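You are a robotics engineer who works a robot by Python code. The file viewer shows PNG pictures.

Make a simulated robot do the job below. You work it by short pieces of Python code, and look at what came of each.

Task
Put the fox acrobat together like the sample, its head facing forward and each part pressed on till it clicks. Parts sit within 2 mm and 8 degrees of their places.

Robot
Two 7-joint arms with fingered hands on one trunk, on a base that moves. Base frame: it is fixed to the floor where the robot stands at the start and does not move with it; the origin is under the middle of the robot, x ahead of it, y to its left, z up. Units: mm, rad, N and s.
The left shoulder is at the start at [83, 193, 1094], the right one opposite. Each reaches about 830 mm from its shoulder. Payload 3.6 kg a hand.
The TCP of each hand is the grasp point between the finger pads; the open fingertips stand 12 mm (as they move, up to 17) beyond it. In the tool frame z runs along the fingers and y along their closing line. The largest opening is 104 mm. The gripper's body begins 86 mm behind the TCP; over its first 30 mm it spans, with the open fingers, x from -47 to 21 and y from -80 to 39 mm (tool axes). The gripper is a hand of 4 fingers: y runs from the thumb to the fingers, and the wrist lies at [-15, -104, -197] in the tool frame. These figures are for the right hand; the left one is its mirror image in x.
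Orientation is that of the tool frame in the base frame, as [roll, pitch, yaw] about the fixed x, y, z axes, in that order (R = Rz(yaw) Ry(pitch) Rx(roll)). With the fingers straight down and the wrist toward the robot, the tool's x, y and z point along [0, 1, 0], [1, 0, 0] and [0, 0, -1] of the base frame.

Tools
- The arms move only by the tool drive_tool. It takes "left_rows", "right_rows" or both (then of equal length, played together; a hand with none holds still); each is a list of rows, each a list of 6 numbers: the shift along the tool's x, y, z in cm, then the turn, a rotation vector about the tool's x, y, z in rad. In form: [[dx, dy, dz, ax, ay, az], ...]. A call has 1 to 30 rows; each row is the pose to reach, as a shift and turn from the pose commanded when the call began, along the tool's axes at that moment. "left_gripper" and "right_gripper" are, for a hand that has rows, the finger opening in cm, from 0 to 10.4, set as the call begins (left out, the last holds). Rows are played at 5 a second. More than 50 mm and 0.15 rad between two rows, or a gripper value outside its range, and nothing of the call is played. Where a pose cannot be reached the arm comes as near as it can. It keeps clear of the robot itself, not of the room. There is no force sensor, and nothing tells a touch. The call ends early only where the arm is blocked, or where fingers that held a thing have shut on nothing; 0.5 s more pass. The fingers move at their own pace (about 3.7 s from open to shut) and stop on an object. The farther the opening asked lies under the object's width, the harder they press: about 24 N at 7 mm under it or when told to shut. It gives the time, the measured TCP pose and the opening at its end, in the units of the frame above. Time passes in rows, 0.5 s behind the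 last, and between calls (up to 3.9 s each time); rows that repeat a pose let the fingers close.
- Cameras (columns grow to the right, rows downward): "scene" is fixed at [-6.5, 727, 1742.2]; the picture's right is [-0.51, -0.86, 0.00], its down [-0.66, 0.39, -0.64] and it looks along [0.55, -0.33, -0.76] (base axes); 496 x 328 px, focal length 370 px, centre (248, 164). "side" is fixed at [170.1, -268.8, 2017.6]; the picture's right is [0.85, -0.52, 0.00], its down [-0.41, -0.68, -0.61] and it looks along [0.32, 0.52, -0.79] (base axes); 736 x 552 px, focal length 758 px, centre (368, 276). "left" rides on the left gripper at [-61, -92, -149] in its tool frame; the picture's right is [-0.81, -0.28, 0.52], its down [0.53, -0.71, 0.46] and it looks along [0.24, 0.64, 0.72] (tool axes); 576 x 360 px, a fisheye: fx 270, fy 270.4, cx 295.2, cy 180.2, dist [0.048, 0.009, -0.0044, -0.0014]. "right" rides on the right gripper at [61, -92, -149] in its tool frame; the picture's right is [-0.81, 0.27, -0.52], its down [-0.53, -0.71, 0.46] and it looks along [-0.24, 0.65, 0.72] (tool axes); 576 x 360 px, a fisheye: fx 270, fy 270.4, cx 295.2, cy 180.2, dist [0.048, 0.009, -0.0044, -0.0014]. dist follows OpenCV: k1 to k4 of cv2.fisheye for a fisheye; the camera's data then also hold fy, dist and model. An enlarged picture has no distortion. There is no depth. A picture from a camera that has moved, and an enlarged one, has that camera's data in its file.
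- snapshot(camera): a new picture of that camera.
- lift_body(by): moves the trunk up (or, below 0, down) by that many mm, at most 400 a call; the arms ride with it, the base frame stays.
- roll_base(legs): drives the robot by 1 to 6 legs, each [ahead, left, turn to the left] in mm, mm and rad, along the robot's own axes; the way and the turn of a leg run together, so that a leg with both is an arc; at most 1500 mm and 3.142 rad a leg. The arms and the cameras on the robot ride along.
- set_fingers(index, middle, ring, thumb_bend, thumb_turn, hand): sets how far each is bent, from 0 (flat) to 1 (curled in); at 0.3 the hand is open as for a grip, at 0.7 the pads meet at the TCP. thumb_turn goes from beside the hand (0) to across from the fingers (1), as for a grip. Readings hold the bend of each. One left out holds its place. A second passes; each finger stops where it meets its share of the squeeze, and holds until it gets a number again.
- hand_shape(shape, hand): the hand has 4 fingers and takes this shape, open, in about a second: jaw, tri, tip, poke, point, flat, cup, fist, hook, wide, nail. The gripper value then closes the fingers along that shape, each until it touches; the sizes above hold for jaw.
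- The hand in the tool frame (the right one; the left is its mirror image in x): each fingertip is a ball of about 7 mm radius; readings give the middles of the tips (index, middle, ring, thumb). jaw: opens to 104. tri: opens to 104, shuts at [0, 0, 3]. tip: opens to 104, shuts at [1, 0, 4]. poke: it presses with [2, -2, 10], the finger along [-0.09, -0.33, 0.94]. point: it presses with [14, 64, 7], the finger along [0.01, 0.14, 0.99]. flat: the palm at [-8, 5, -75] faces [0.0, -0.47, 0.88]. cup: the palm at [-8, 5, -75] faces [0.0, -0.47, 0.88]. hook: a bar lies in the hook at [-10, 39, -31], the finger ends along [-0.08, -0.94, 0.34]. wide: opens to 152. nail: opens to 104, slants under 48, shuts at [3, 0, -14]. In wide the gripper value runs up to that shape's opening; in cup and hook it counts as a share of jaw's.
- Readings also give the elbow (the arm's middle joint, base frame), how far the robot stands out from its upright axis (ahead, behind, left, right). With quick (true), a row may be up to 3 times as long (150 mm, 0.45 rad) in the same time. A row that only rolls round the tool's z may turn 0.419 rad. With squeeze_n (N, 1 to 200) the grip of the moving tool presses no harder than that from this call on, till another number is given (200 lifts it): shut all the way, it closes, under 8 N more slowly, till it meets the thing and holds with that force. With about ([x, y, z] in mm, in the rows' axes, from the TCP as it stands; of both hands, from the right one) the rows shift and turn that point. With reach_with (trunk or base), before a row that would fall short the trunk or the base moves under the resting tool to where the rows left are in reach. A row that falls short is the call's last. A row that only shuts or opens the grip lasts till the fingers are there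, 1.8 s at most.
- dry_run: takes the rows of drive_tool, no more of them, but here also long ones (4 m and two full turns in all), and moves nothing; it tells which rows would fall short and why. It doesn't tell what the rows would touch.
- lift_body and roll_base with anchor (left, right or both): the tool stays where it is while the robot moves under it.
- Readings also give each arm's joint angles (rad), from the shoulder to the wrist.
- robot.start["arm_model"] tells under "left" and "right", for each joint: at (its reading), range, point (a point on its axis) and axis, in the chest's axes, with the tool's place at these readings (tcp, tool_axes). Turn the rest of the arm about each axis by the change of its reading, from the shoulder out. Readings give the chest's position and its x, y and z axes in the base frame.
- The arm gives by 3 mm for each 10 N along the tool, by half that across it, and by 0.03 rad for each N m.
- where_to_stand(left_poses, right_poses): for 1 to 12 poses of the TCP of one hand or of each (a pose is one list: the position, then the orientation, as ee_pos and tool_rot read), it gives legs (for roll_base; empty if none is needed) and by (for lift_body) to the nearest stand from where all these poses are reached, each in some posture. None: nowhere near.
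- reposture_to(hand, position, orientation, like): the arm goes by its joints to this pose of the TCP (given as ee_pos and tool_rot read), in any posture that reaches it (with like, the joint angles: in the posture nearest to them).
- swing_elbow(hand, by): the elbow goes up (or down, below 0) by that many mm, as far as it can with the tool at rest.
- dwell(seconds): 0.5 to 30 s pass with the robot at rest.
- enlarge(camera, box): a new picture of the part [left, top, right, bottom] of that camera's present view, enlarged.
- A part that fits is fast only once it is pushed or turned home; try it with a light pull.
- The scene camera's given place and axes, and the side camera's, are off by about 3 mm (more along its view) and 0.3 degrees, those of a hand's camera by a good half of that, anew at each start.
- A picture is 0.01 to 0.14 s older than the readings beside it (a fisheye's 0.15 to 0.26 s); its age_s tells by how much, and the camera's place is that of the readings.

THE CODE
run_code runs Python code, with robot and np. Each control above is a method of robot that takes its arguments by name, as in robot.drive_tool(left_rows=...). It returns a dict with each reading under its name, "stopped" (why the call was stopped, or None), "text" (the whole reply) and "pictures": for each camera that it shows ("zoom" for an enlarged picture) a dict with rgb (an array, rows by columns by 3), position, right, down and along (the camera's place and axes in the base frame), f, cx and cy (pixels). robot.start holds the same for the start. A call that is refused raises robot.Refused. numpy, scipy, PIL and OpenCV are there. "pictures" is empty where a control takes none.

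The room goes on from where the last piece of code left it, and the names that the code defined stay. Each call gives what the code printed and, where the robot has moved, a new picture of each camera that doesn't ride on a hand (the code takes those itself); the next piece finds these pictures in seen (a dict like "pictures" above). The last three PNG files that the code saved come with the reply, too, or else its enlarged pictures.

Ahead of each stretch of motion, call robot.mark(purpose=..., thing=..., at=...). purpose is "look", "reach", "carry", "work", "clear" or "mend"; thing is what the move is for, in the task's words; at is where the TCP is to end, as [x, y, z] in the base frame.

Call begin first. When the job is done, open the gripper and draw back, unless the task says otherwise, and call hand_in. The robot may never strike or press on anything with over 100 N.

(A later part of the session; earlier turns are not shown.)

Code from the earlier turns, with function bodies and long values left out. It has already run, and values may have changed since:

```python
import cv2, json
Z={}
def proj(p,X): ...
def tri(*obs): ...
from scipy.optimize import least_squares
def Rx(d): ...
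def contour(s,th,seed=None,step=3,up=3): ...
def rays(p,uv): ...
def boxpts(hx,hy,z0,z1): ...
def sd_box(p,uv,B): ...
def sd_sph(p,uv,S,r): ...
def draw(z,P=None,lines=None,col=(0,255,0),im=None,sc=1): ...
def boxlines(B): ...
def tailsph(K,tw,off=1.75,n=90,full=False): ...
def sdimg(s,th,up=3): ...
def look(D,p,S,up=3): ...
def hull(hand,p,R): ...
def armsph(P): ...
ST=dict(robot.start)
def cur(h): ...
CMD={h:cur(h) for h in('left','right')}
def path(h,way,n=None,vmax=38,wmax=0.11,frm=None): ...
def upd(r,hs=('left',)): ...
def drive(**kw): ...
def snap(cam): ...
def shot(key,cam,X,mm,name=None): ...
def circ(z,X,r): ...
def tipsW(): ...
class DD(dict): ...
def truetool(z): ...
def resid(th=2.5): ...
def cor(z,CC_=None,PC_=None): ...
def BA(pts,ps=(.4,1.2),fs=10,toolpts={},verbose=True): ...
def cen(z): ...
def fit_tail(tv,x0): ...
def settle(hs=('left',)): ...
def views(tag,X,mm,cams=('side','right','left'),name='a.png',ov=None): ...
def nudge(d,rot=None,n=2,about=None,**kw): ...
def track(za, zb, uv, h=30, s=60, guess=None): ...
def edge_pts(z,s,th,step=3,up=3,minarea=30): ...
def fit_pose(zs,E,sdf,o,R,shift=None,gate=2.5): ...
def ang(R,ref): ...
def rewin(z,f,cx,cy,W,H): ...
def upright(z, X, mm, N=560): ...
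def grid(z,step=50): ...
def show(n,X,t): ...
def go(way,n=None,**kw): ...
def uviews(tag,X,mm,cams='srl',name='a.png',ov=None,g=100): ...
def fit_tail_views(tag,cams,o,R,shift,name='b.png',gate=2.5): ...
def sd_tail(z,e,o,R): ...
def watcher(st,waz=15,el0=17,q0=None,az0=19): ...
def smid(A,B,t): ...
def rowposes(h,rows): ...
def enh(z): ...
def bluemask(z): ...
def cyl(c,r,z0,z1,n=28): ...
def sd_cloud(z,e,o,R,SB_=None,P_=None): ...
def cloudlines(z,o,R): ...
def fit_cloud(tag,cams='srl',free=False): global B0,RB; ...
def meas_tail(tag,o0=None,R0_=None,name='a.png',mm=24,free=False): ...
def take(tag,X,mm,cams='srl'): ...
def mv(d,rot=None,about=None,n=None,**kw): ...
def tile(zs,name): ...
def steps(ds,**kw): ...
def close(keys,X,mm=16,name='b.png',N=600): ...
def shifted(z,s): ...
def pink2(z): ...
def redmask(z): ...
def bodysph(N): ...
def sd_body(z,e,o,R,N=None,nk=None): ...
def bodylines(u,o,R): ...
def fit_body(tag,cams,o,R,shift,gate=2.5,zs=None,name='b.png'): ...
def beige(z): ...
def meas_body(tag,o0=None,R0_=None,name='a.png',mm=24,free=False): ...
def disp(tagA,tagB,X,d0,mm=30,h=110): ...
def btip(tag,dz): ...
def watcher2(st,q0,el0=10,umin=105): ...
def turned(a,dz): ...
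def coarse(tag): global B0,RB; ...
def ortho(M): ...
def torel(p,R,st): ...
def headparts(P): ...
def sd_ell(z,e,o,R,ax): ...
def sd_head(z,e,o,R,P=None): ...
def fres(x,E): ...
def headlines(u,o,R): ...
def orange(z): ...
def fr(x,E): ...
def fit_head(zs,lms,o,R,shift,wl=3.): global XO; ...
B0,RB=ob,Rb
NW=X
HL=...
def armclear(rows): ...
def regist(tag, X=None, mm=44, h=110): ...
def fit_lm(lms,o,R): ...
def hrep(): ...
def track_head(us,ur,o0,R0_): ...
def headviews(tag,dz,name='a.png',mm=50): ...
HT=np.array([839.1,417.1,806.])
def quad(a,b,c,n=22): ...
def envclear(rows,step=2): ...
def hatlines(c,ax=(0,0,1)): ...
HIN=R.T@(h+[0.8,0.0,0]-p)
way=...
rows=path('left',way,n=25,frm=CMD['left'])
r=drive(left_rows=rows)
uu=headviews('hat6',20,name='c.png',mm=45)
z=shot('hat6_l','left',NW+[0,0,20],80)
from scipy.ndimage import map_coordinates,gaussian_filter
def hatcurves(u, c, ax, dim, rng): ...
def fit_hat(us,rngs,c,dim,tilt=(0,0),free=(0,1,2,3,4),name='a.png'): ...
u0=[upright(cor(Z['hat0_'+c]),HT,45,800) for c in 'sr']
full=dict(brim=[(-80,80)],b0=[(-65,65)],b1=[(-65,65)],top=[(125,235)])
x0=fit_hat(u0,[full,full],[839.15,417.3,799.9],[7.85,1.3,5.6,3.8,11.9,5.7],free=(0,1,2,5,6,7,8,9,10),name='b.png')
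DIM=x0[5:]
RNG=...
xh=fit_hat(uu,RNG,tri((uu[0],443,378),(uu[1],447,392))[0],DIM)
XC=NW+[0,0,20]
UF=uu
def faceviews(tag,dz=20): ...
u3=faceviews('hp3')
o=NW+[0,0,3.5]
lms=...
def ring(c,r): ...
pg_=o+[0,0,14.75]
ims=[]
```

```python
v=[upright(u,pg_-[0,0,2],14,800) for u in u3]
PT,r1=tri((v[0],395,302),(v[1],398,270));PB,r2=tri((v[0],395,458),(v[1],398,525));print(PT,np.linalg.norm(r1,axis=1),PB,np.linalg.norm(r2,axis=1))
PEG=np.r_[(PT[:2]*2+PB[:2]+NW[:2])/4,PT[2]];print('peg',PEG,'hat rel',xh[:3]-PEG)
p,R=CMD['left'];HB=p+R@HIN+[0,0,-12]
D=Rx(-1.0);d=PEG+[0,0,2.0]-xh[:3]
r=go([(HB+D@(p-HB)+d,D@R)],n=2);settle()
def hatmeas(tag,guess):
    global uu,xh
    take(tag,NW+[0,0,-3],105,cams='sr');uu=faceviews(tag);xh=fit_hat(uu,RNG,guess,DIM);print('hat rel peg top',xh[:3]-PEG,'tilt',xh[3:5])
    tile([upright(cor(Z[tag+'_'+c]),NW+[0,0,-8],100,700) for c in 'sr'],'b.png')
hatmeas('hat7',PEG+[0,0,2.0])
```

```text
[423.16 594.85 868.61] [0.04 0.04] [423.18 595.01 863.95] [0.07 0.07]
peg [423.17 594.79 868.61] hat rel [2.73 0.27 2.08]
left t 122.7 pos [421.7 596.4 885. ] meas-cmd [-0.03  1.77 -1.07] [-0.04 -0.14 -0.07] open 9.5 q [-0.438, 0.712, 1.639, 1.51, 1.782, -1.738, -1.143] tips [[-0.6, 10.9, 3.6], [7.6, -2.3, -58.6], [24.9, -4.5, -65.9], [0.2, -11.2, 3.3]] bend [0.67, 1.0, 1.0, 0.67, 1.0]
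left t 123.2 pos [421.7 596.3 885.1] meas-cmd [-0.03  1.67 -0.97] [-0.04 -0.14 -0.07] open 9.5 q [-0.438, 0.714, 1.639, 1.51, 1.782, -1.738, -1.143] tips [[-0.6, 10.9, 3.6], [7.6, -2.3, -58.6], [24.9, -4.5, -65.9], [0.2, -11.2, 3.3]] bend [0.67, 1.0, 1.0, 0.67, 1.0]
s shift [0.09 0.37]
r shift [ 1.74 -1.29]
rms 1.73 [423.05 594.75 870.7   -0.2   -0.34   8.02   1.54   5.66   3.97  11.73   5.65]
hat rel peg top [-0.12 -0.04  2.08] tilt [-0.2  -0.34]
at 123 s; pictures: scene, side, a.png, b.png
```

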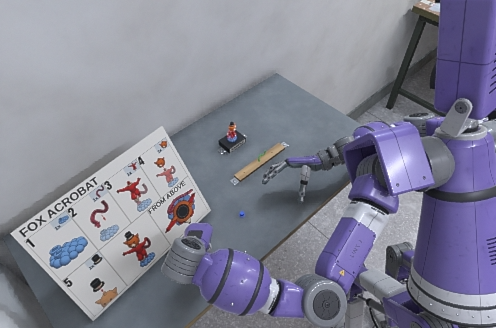

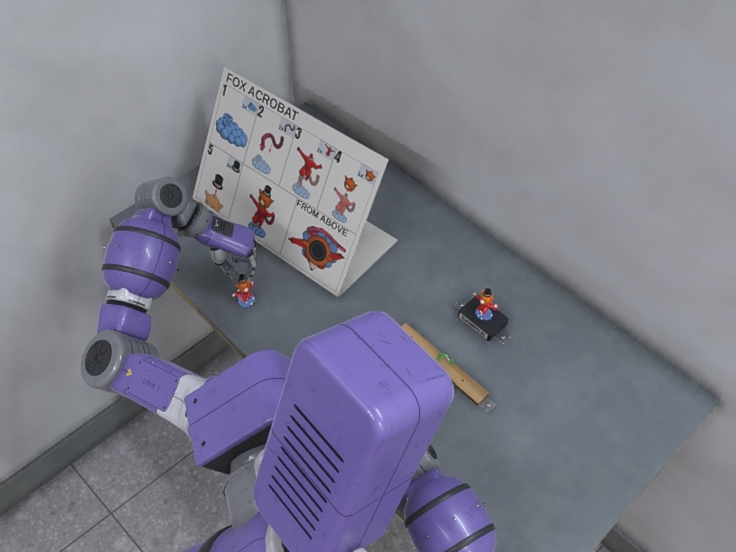

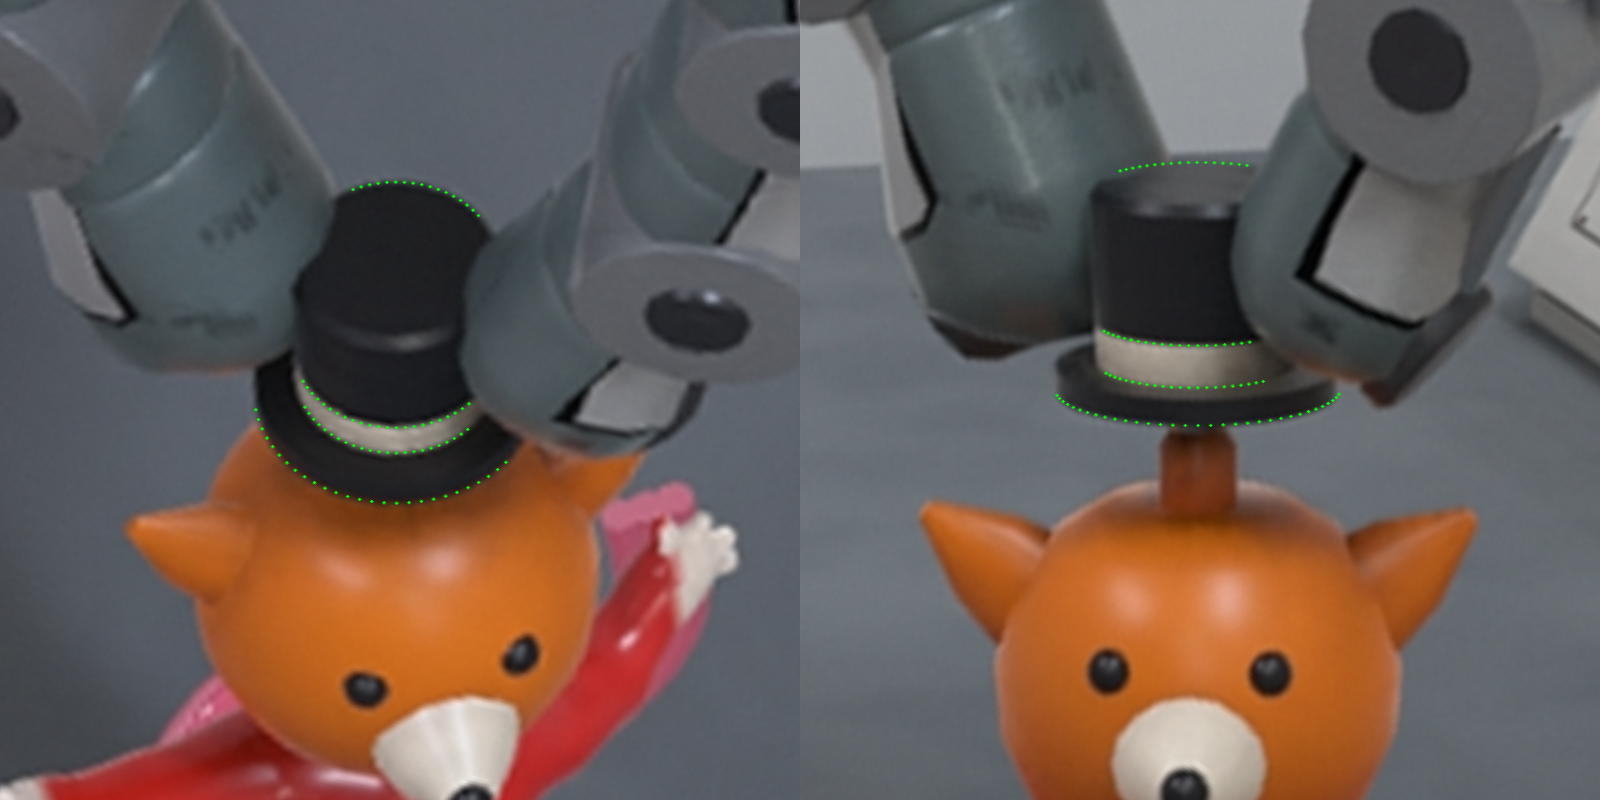

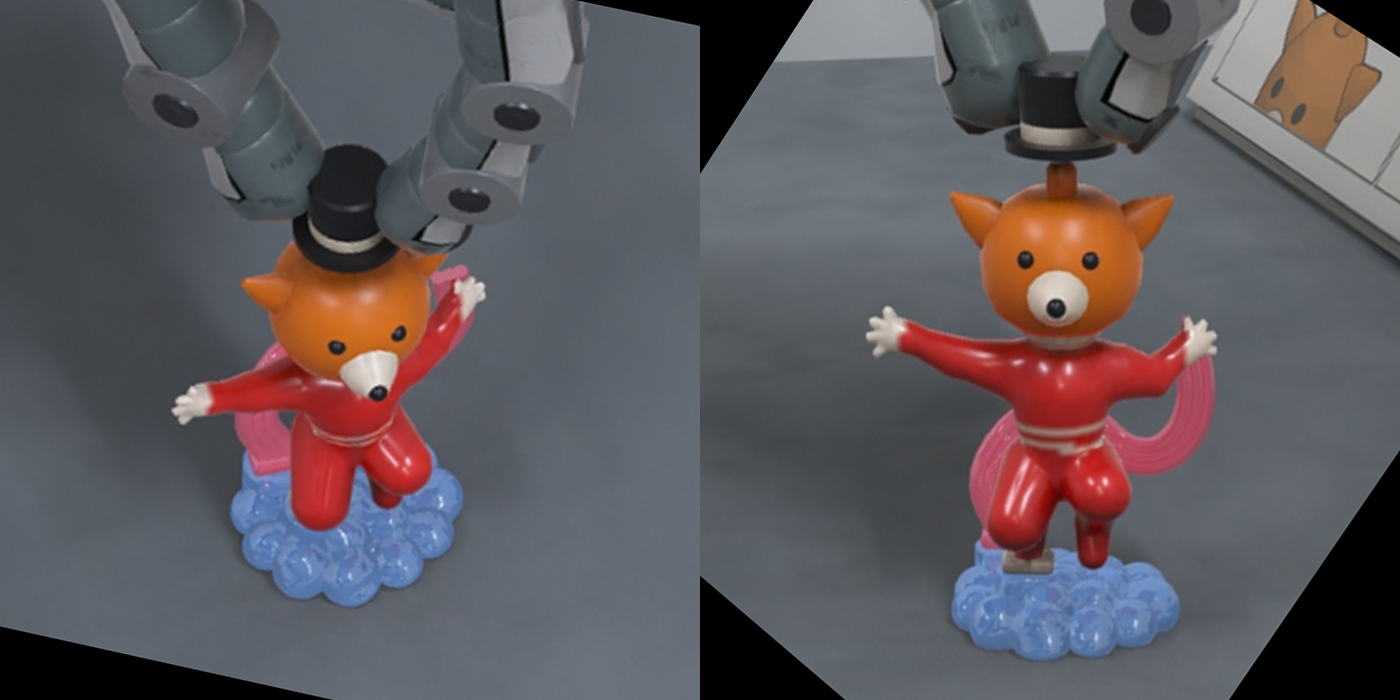

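```python
robot.mark(purpose='carry',thing='black hat',at=[float(v) for v in CMD['left'][0]+[0,0,-5.4]])
r=steps([[0,0,-1.8],[0,0,-3.0],[0,0,-4.2],[0,0,-5.4]]);settle()
hatmeas('hat8',PEG+[0,0,-3.0])
```

```text
left t 124.3 pos [422.  595.3 879. ] meas-cmd [ 0.27  0.67 -1.67] [-0.04 -0.14 -0.07] open 9.5 q [-0.431, 0.707, 1.625, 1.51, 1.777, -1.731, -1.152] tips [[-0.6, 10.9, 3.6], [7.6, -2.3, -58.6], [24.9, -4.5, -65.9], [0.2, -11.2, 3.3]] bend [0.67, 1.0, 1.0, 0.67, 1.0]
left t 124.8 pos [422.  595.4 879. ] meas-cmd [ 0.27  0.77 -1.67] [-0.04 -0.14 -0.07] open 9.5 q [-0.431, 0.707, 1.625, 1.51, 1.777, -1.731, -1.152] tips [[-0.6, 10.9, 3.6], [7.6, -2.3, -58.6], [24.9, -4.5, -65.9], [0.2, -11.2, 3.3]] bend [0.67, 1.0, 1.0, 0.67, 1.0]
s shift [0.08 0.56]
r shift [ 1.67 -1.2 ]
rms 2.11 [422.98 594.74 865.26  -0.61  -0.71   8.02   1.54   5.66   3.97  11.73   5.65]
hat rel peg top [-0.19 -0.05 -3.35] tilt [-0.61 -0.71]
at 125 s; pictures: scene, side, a.png, b.png
```

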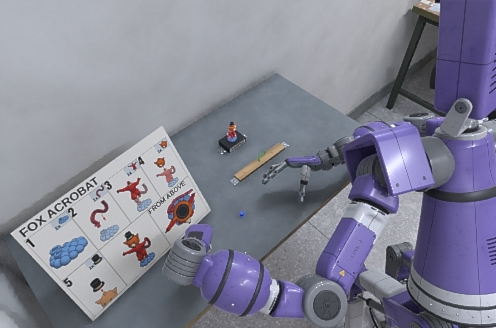

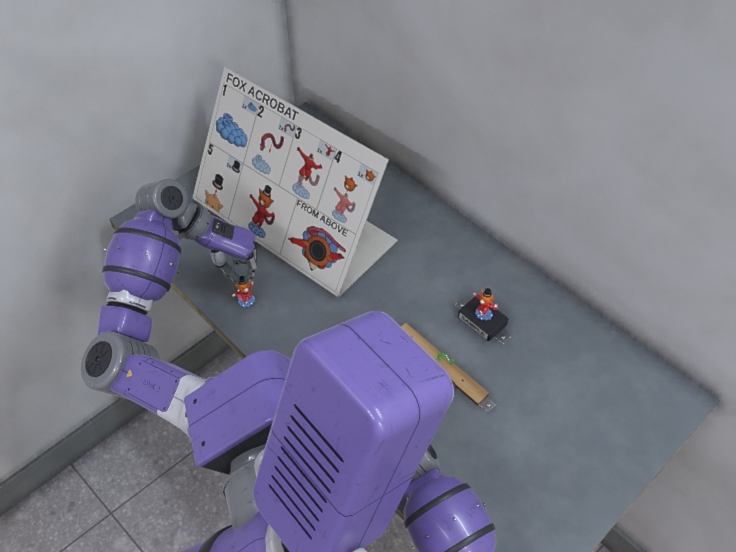

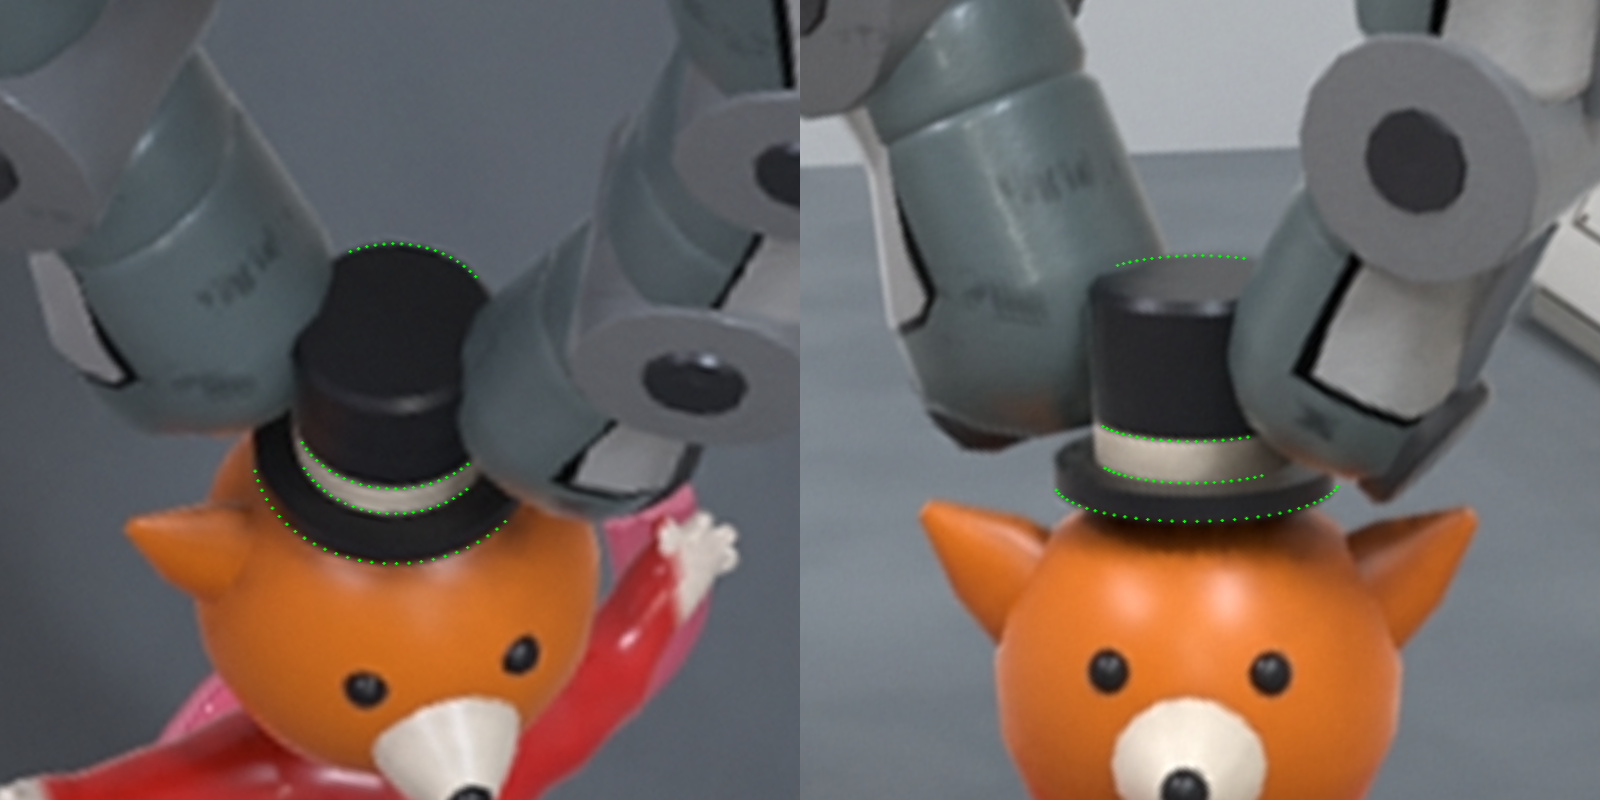

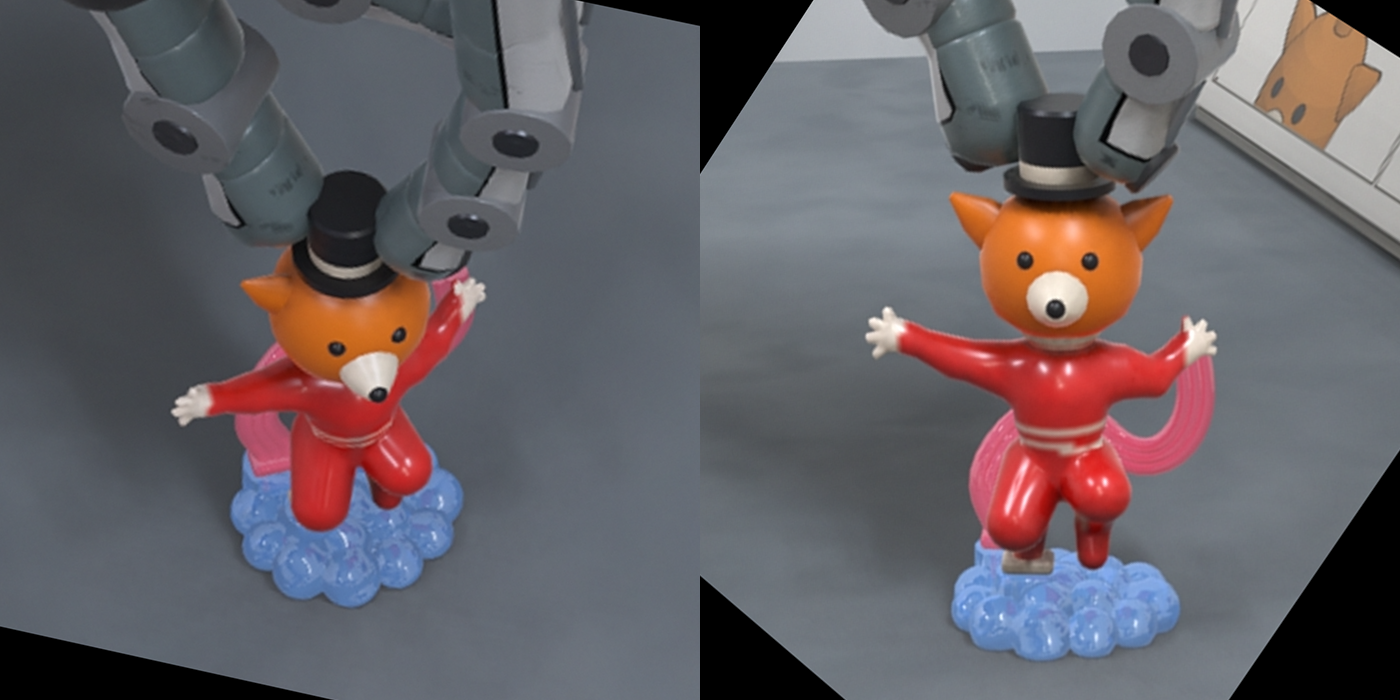

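```python
robot.mark(purpose='work',thing='black hat (press till it clicks)',at=[float(v) for v in CMD['left'][0]+[0,0,-3.6]])
r=steps([[0,0,-1.2],[0,0,-2.4],[0,0,-3.6]]);settle()
hatmeas('hat9',PEG+[0,0,-4.2])
```

```text
left t 125.8 pos [422.  594.2 877.6] meas-cmd [ 0.27 -0.43  0.53] [ 0.01 -0.17 -0.18] open 9.5 q [-0.428, 0.703, 1.618, 1.51, 1.773, -1.726, -1.155] tips [[-0.6, 10.9, 3.6], [7.6, -2.3, -58.6], [24.9, -4.5, -65.9], [0.2, -11.2, 3.3]] bend [0.67, 1.0, 1.0, 0.67, 1.0]
left t 126.3 pos [422.  594.2 877.7] meas-cmd [ 0.27 -0.43  0.63] [ 0.01 -0.17 -0.18] open 9.5 q [-0.428, 0.703, 1.618, 1.511, 1.773, -1.726, -1.155] tips [[-0.6, 10.9, 3.6], [7.6, -2.3, -58.6], [24.9, -4.5, -65.9], [0.2, -11.2, 3.3]] bend [0.67, 1.0, 1.0, 0.67, 1.0]
s shift [0.37 1.12]
r shift [ 1.81 -0.67]
rms 2.16 [423.15 594.94 864.19  -0.22  -1.72   8.02   1.54   5.66   3.97  11.73   5.65]
hat rel peg top [-0.02  0.15 -4.42] tilt [-0.22 -1.72]
at 126 s; pictures: scene, side, a.png, b.png
```

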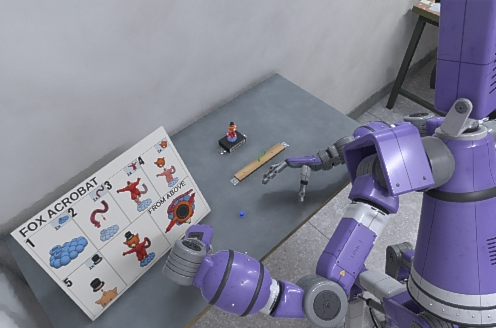

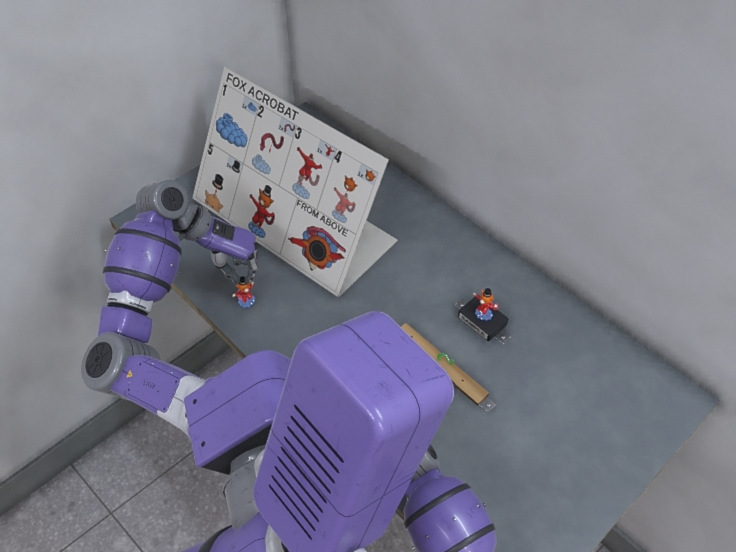

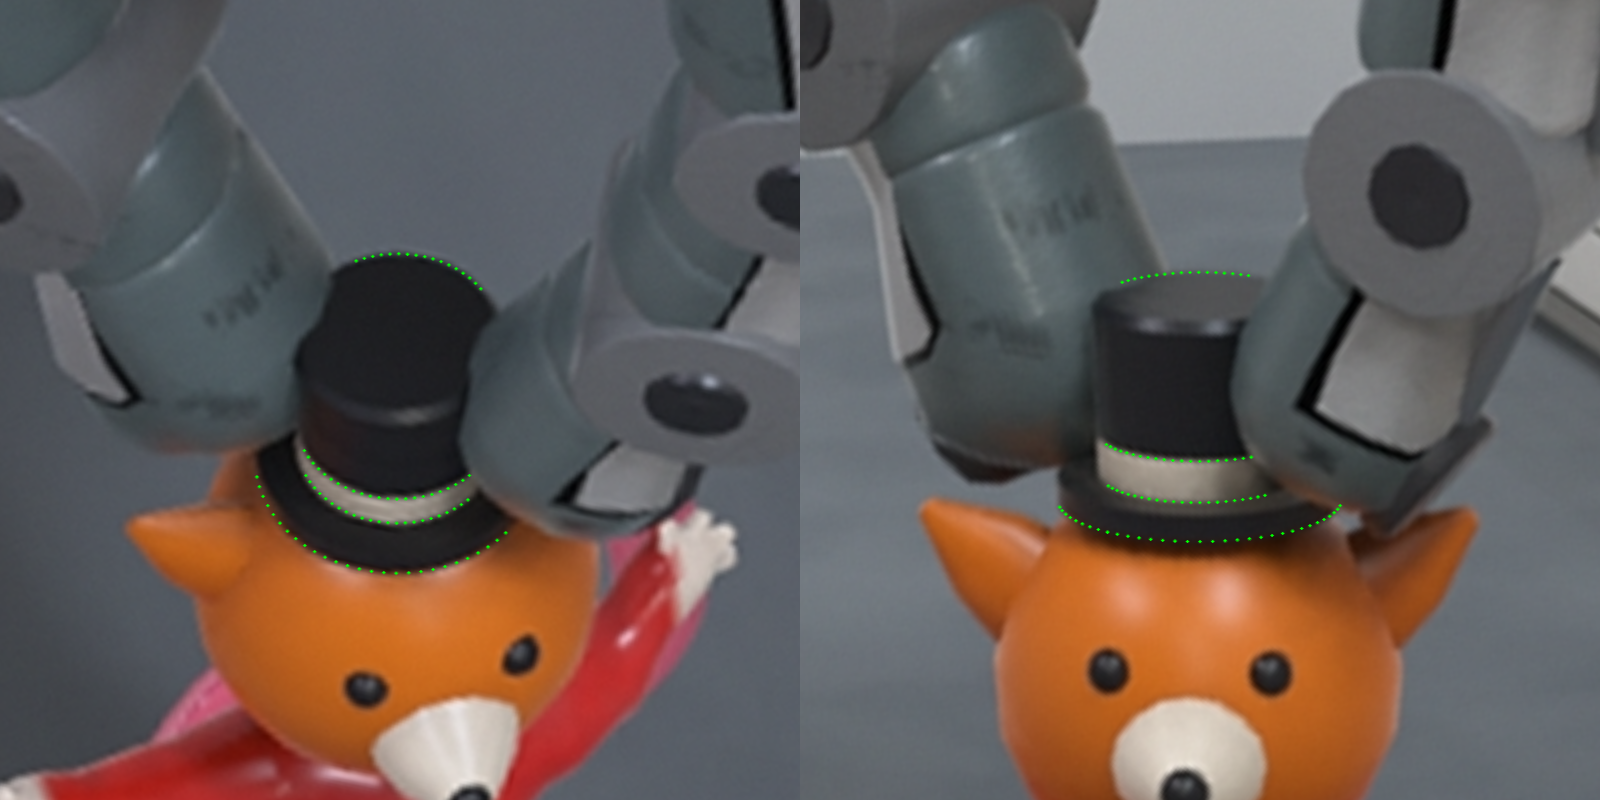

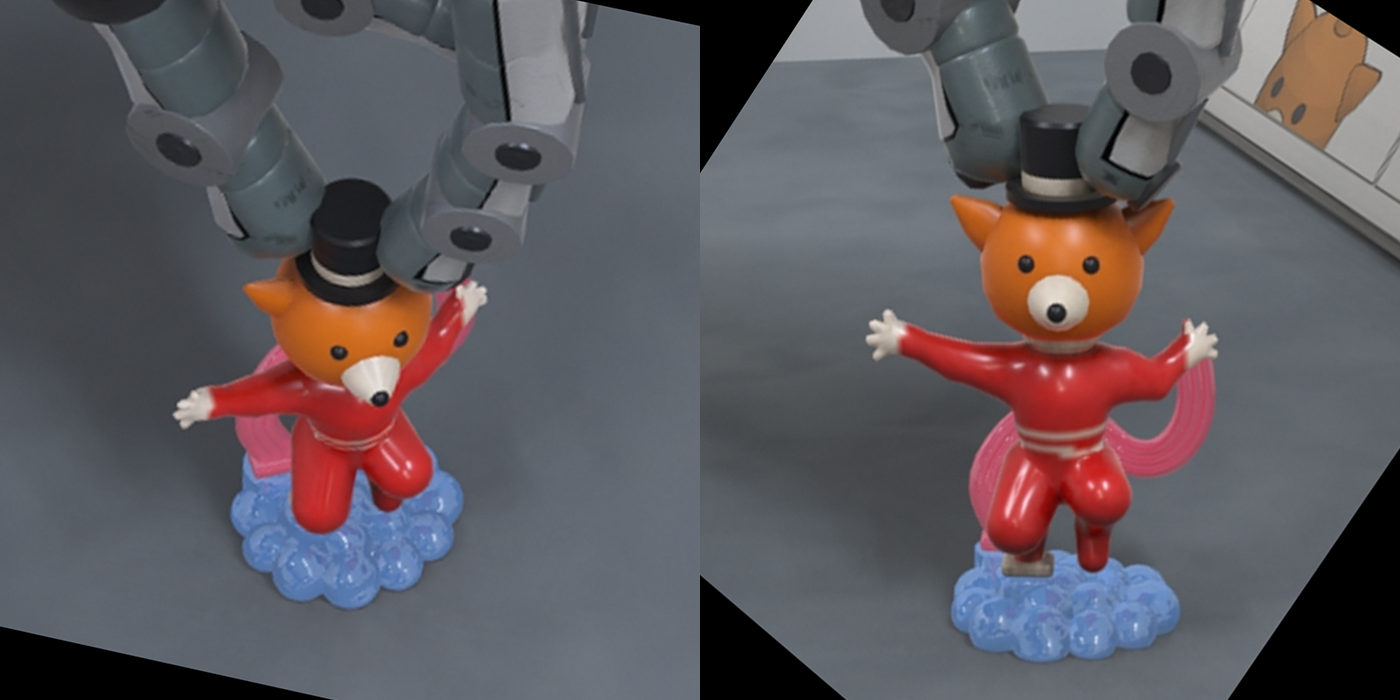

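```python
r=steps([[0.2,0,-0.8],[0.4,0,-1.6]]);settle()
hatmeas('hat10',PEG+[0,0,-4.4])
```

```text
left t 126.9 pos [422.8 594.9 876.6] meas-cmd [ 1.05 -0.13  1.13] [ 0.   -0.3  -0.18] open 9.5 q [-0.426, 0.703, 1.618, 1.508, 1.773, -1.726, -1.161] tips [[-0.6, 10.9, 3.6], [7.6, -2.3, -58.6], [24.9, -4.5, -65.9], [0.2, -11.2, 3.3]] bend [0.67, 1.0, 1.0, 0.67, 1.0]
left t 127.4 pos [422.8 595.  876.7] meas-cmd [ 1.05 -0.03  1.23] [ 0.   -0.3  -0.18] open 9.5 q [-0.426, 0.703, 1.618, 1.508, 1.773, -1.726, -1.161] tips [[-0.6, 10.9, 3.6], [7.6, -2.3, -58.6], [24.9, -4.5, -65.9], [0.2, -11.2, 3.3]] bend [0.67, 1.0, 1.0, 0.67, 1.0]
s shift [-0.09  1.09]
r shift [ 1.4  -0.66]
rms 2.18 [423.13 594.94 864.13  -0.59  -1.3    8.02   1.54   5.66   3.97  11.73   5.65]
hat rel peg top [-0.04  0.15 -4.48] tilt [-0.59 -1.3 ]
at 127 s; pictures: scene, side, a.png, b.png
```

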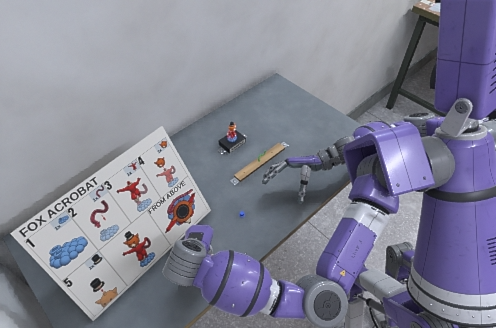

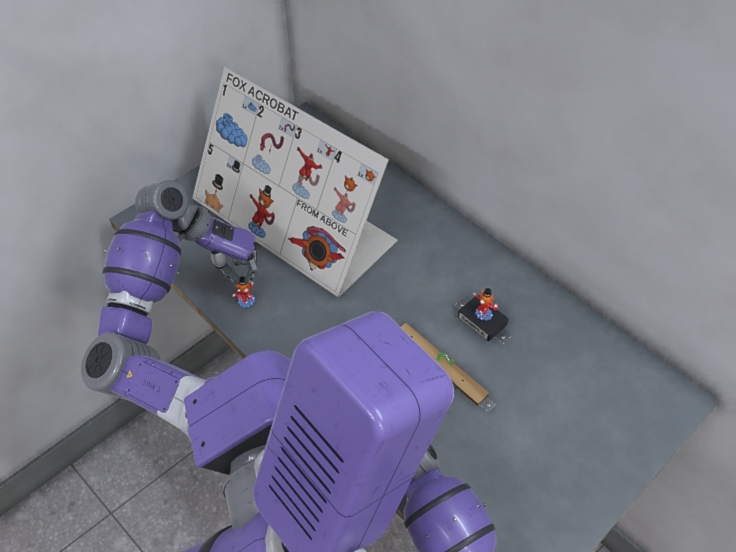

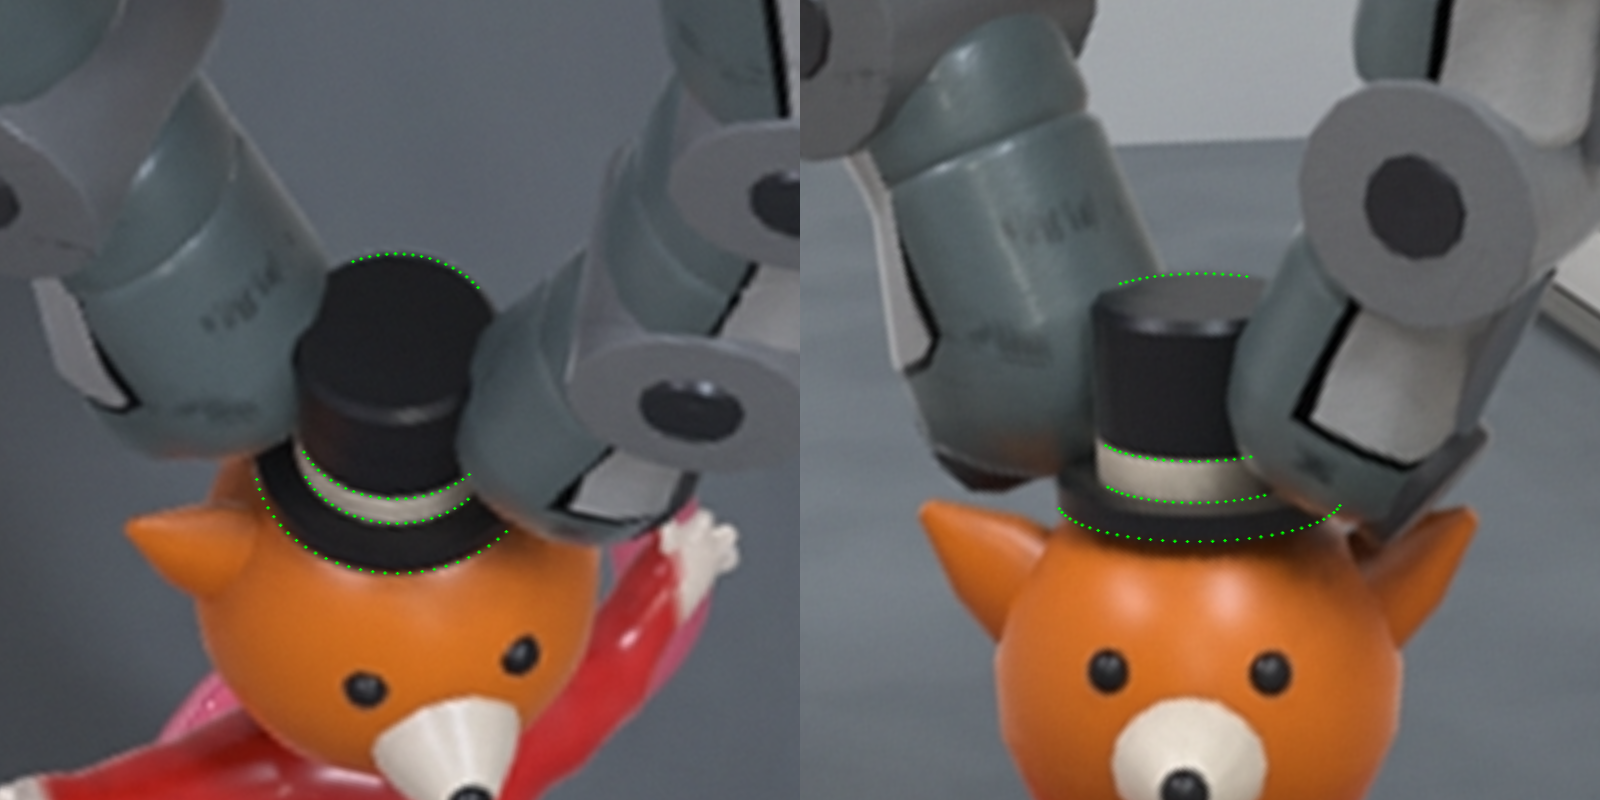

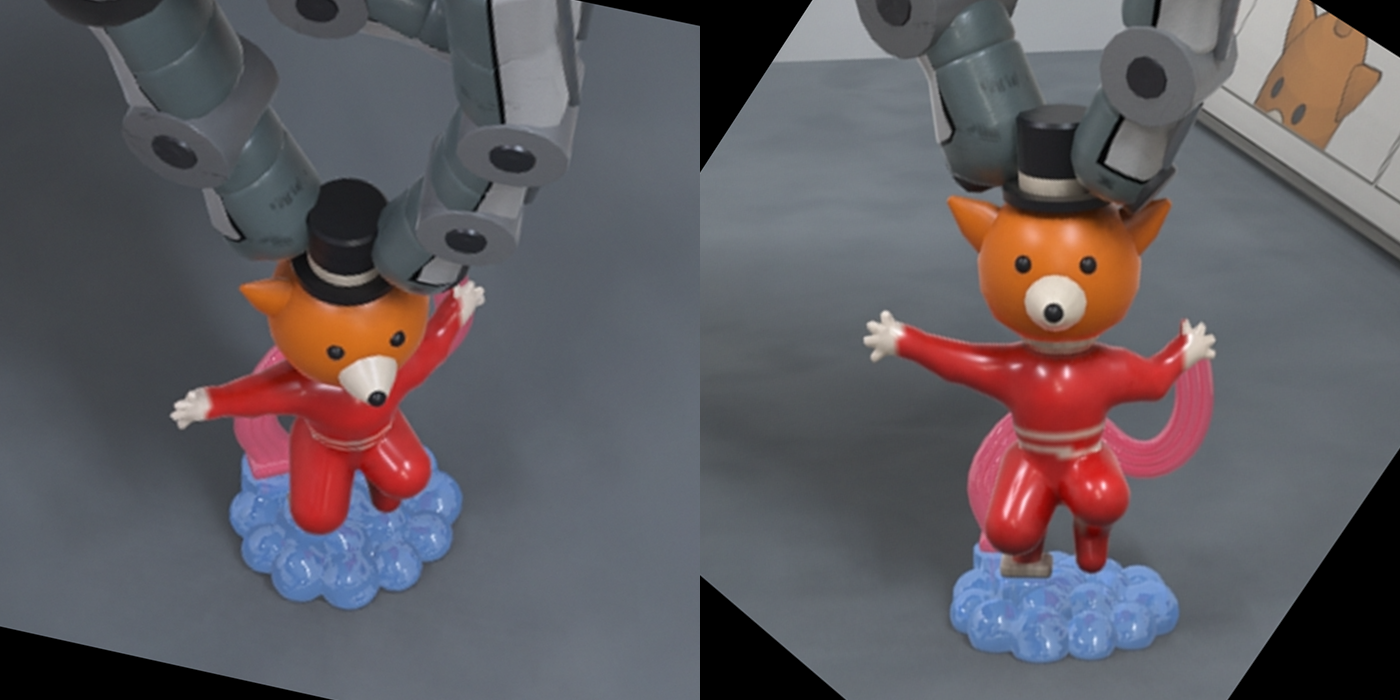

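```python
robot.mark(purpose='work',thing='black hat (light pull to check the click)',at=[float(v) for v in CMD['left'][0]+[0,0,7]])
r=steps([[-0.2,0,2.4],[-0.4,0,4.8],[-0.4,0,7.0]]);settle()
hatmeas('hat11',PEG+[0,0,-4.4])
def baseshift(a,b):
    for c in 'sr':
        ua,ub=[upright(cor(Z[t+'_'+c]),NW+[0,0,-46],50,500) for t in(a,b)]
        print(c,[((np.array(track(dict(ua,f=ub['f']),ub,px,35,60,guess=px))-px)*.1).round(2) for px in((140,270),(250,300),(360,270))])
baseshift('hat8','hat11')
```

```text
left t 128.4 pos [422.8 594.8 881.1] meas-cmd [ 1.07  0.17 -1.37] [-0.04 -0.14 -0.13] open 9.1 q [-0.431, 0.707, 1.63, 1.513, 1.777, -1.733, -1.147] tips [[-0.6, 10.9, 3.6], [7.6, -2.3, -58.6], [24.9, -4.5, -65.9], [0.2, -11.2, 3.3]] bend [0.67, 1.0, 1.0, 0.67, 1.0]
left t 128.9 pos [422.8 594.8 881.2] meas-cmd [ 1.07  0.17 -1.27] [-0.04 -0.14 -0.13] open 9.1 q [-0.431, 0.707, 1.63, 1.513, 1.777, -1.733, -1.148] tips [[-0.6, 10.9, 3.6], [7.6, -2.3, -58.6], [24.9, -4.5, -65.9], [0.2, -11.2, 3.3]] bend [0.67, 1.0, 1.0, 0.67, 1.0]
s shift [ 0.07 -0.56]
r shift [ 1.38 -3.9 ]
rms 2.39 [423.18 595.23 863.9    0.1   -0.84   8.02   1.54   5.66   3.97  11.73   5.65]
hat rel peg top [ 0.01  0.44 -4.71] tilt [ 0.1  -0.84]
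s [array([-0.03, -0.52]), array([-0.04, -0.56]), array([ 0.01, -0.44])]
r [array([-0.59, -2.12]), array([-0.56, -2.2 ]), array([-0.47, -2.07])]
at 129 s; pictures: scene, side, a.png, b.png
```

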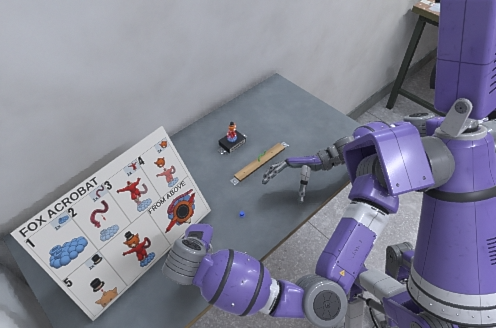

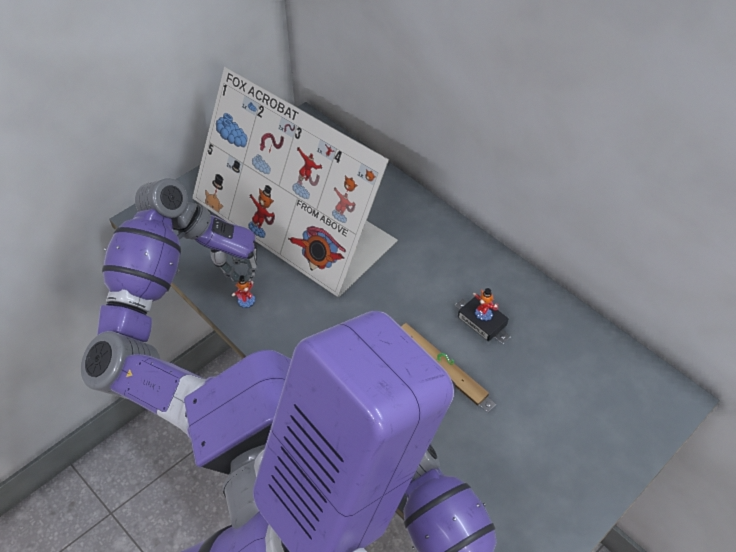

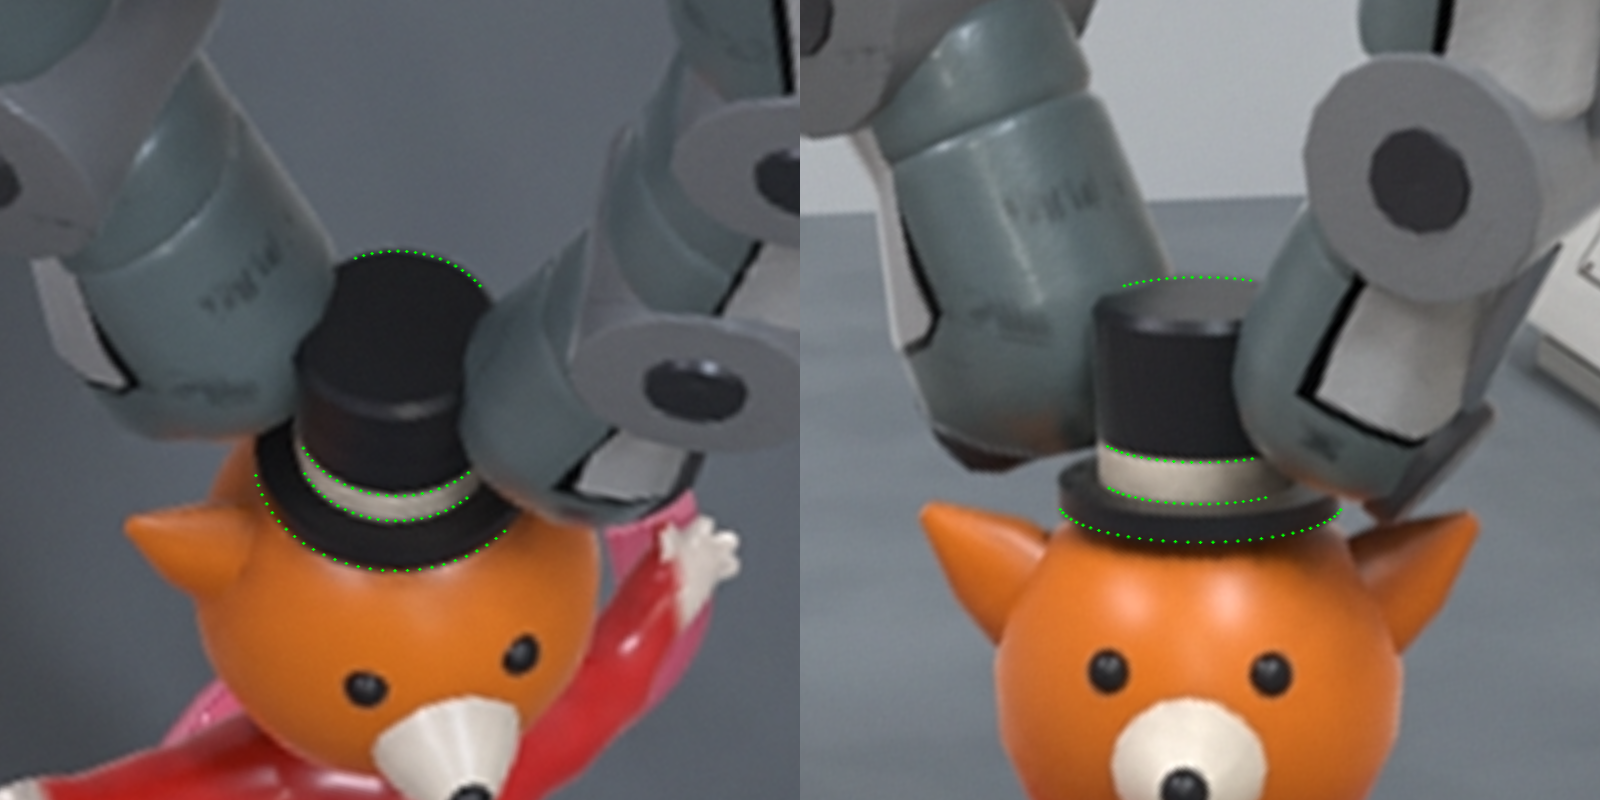

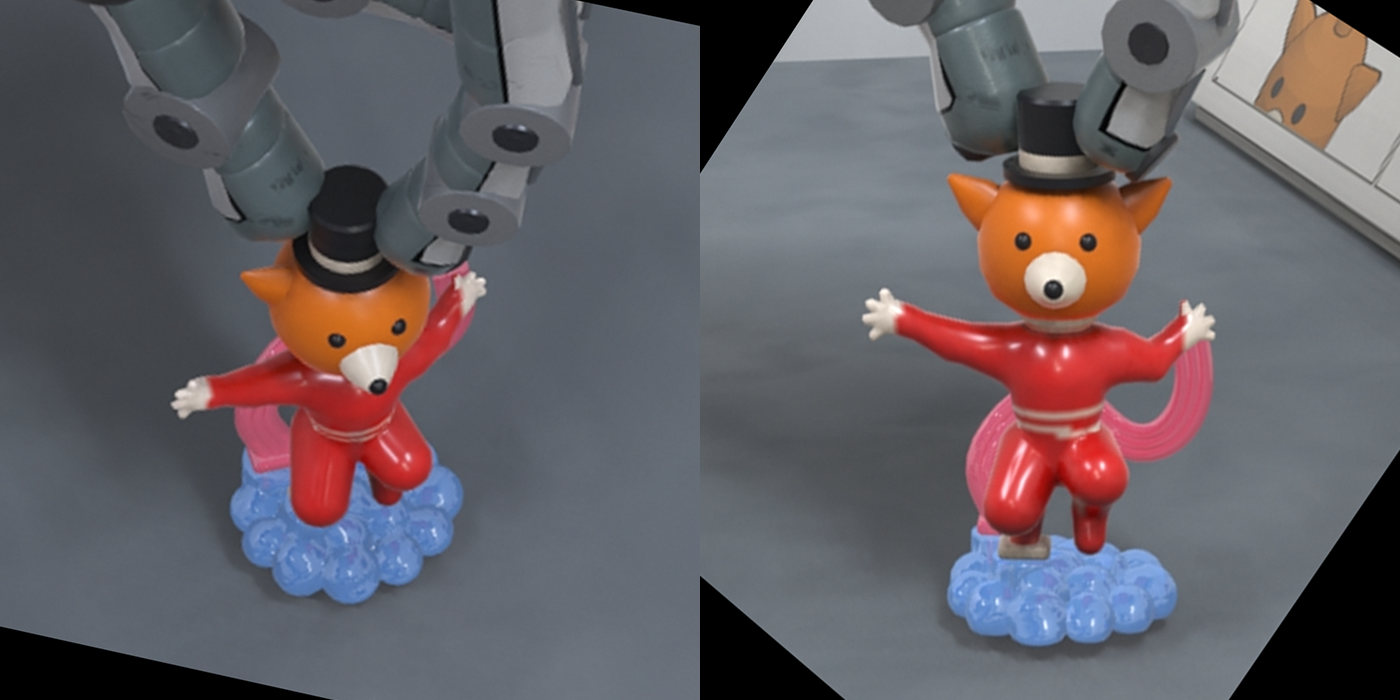

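```python
robot.mark(purpose='carry',thing='fox acrobat (set down after the pull)',at=[float(v) for v in CMD['left'][0]+[0,0,-3.1]])
r=steps([[0,0,-1.9],[0,0,-3.1]]);settle()
take('hat12',NW+[0,0,-3],105,cams='sr');baseshift('hat8','hat12');_=faceviews('hat12')
tile([upright(cor(Z['hat12_'+c]),NW+[0,0,-8],100,700) for c in 'sr'],'b.png')
```

```text
left t 129.4 pos [421.4 595.  880.6] meas-cmd [-0.33  0.37  1.23] [-0.04 -0.14 -0.13] open 9.1 q [-0.429, 0.705, 1.623, 1.511, 1.775, -1.73, -1.152] tips [[-0.6, 10.9, 3.6], [7.6, -2.3, -58.6], [24.9, -4.5, -65.9], [0.2, -11.2, 3.3]] bend [0.67, 1.0, 1.0, 0.67, 1.0]
left t 129.9 pos [421.4 595.  880.7] meas-cmd [-0.33  0.37  1.33] [-0.04 -0.14 -0.13] open 9.1 q [-0.428, 0.705, 1.623, 1.511, 1.775, -1.73, -1.152] tips [[-0.6, 10.9, 3.6], [7.6, -2.3, -58.6], [24.9, -4.5, -65.9], [0.2, -11.2, 3.3]] bend [0.67, 1.0, 1.0, 0.67, 1.0]
s [array([0.12, 1.03]), array([0.11, 0.99]), array([0.12, 1.08])]
r [array([-0.45,  0.27]), array([-0.44,  0.22]), array([-0.37,  0.33])]
s shift [0.2  1.02]
r shift [ 1.49 -1.38]
at 130 s; pictures: scene, side, b.png
```

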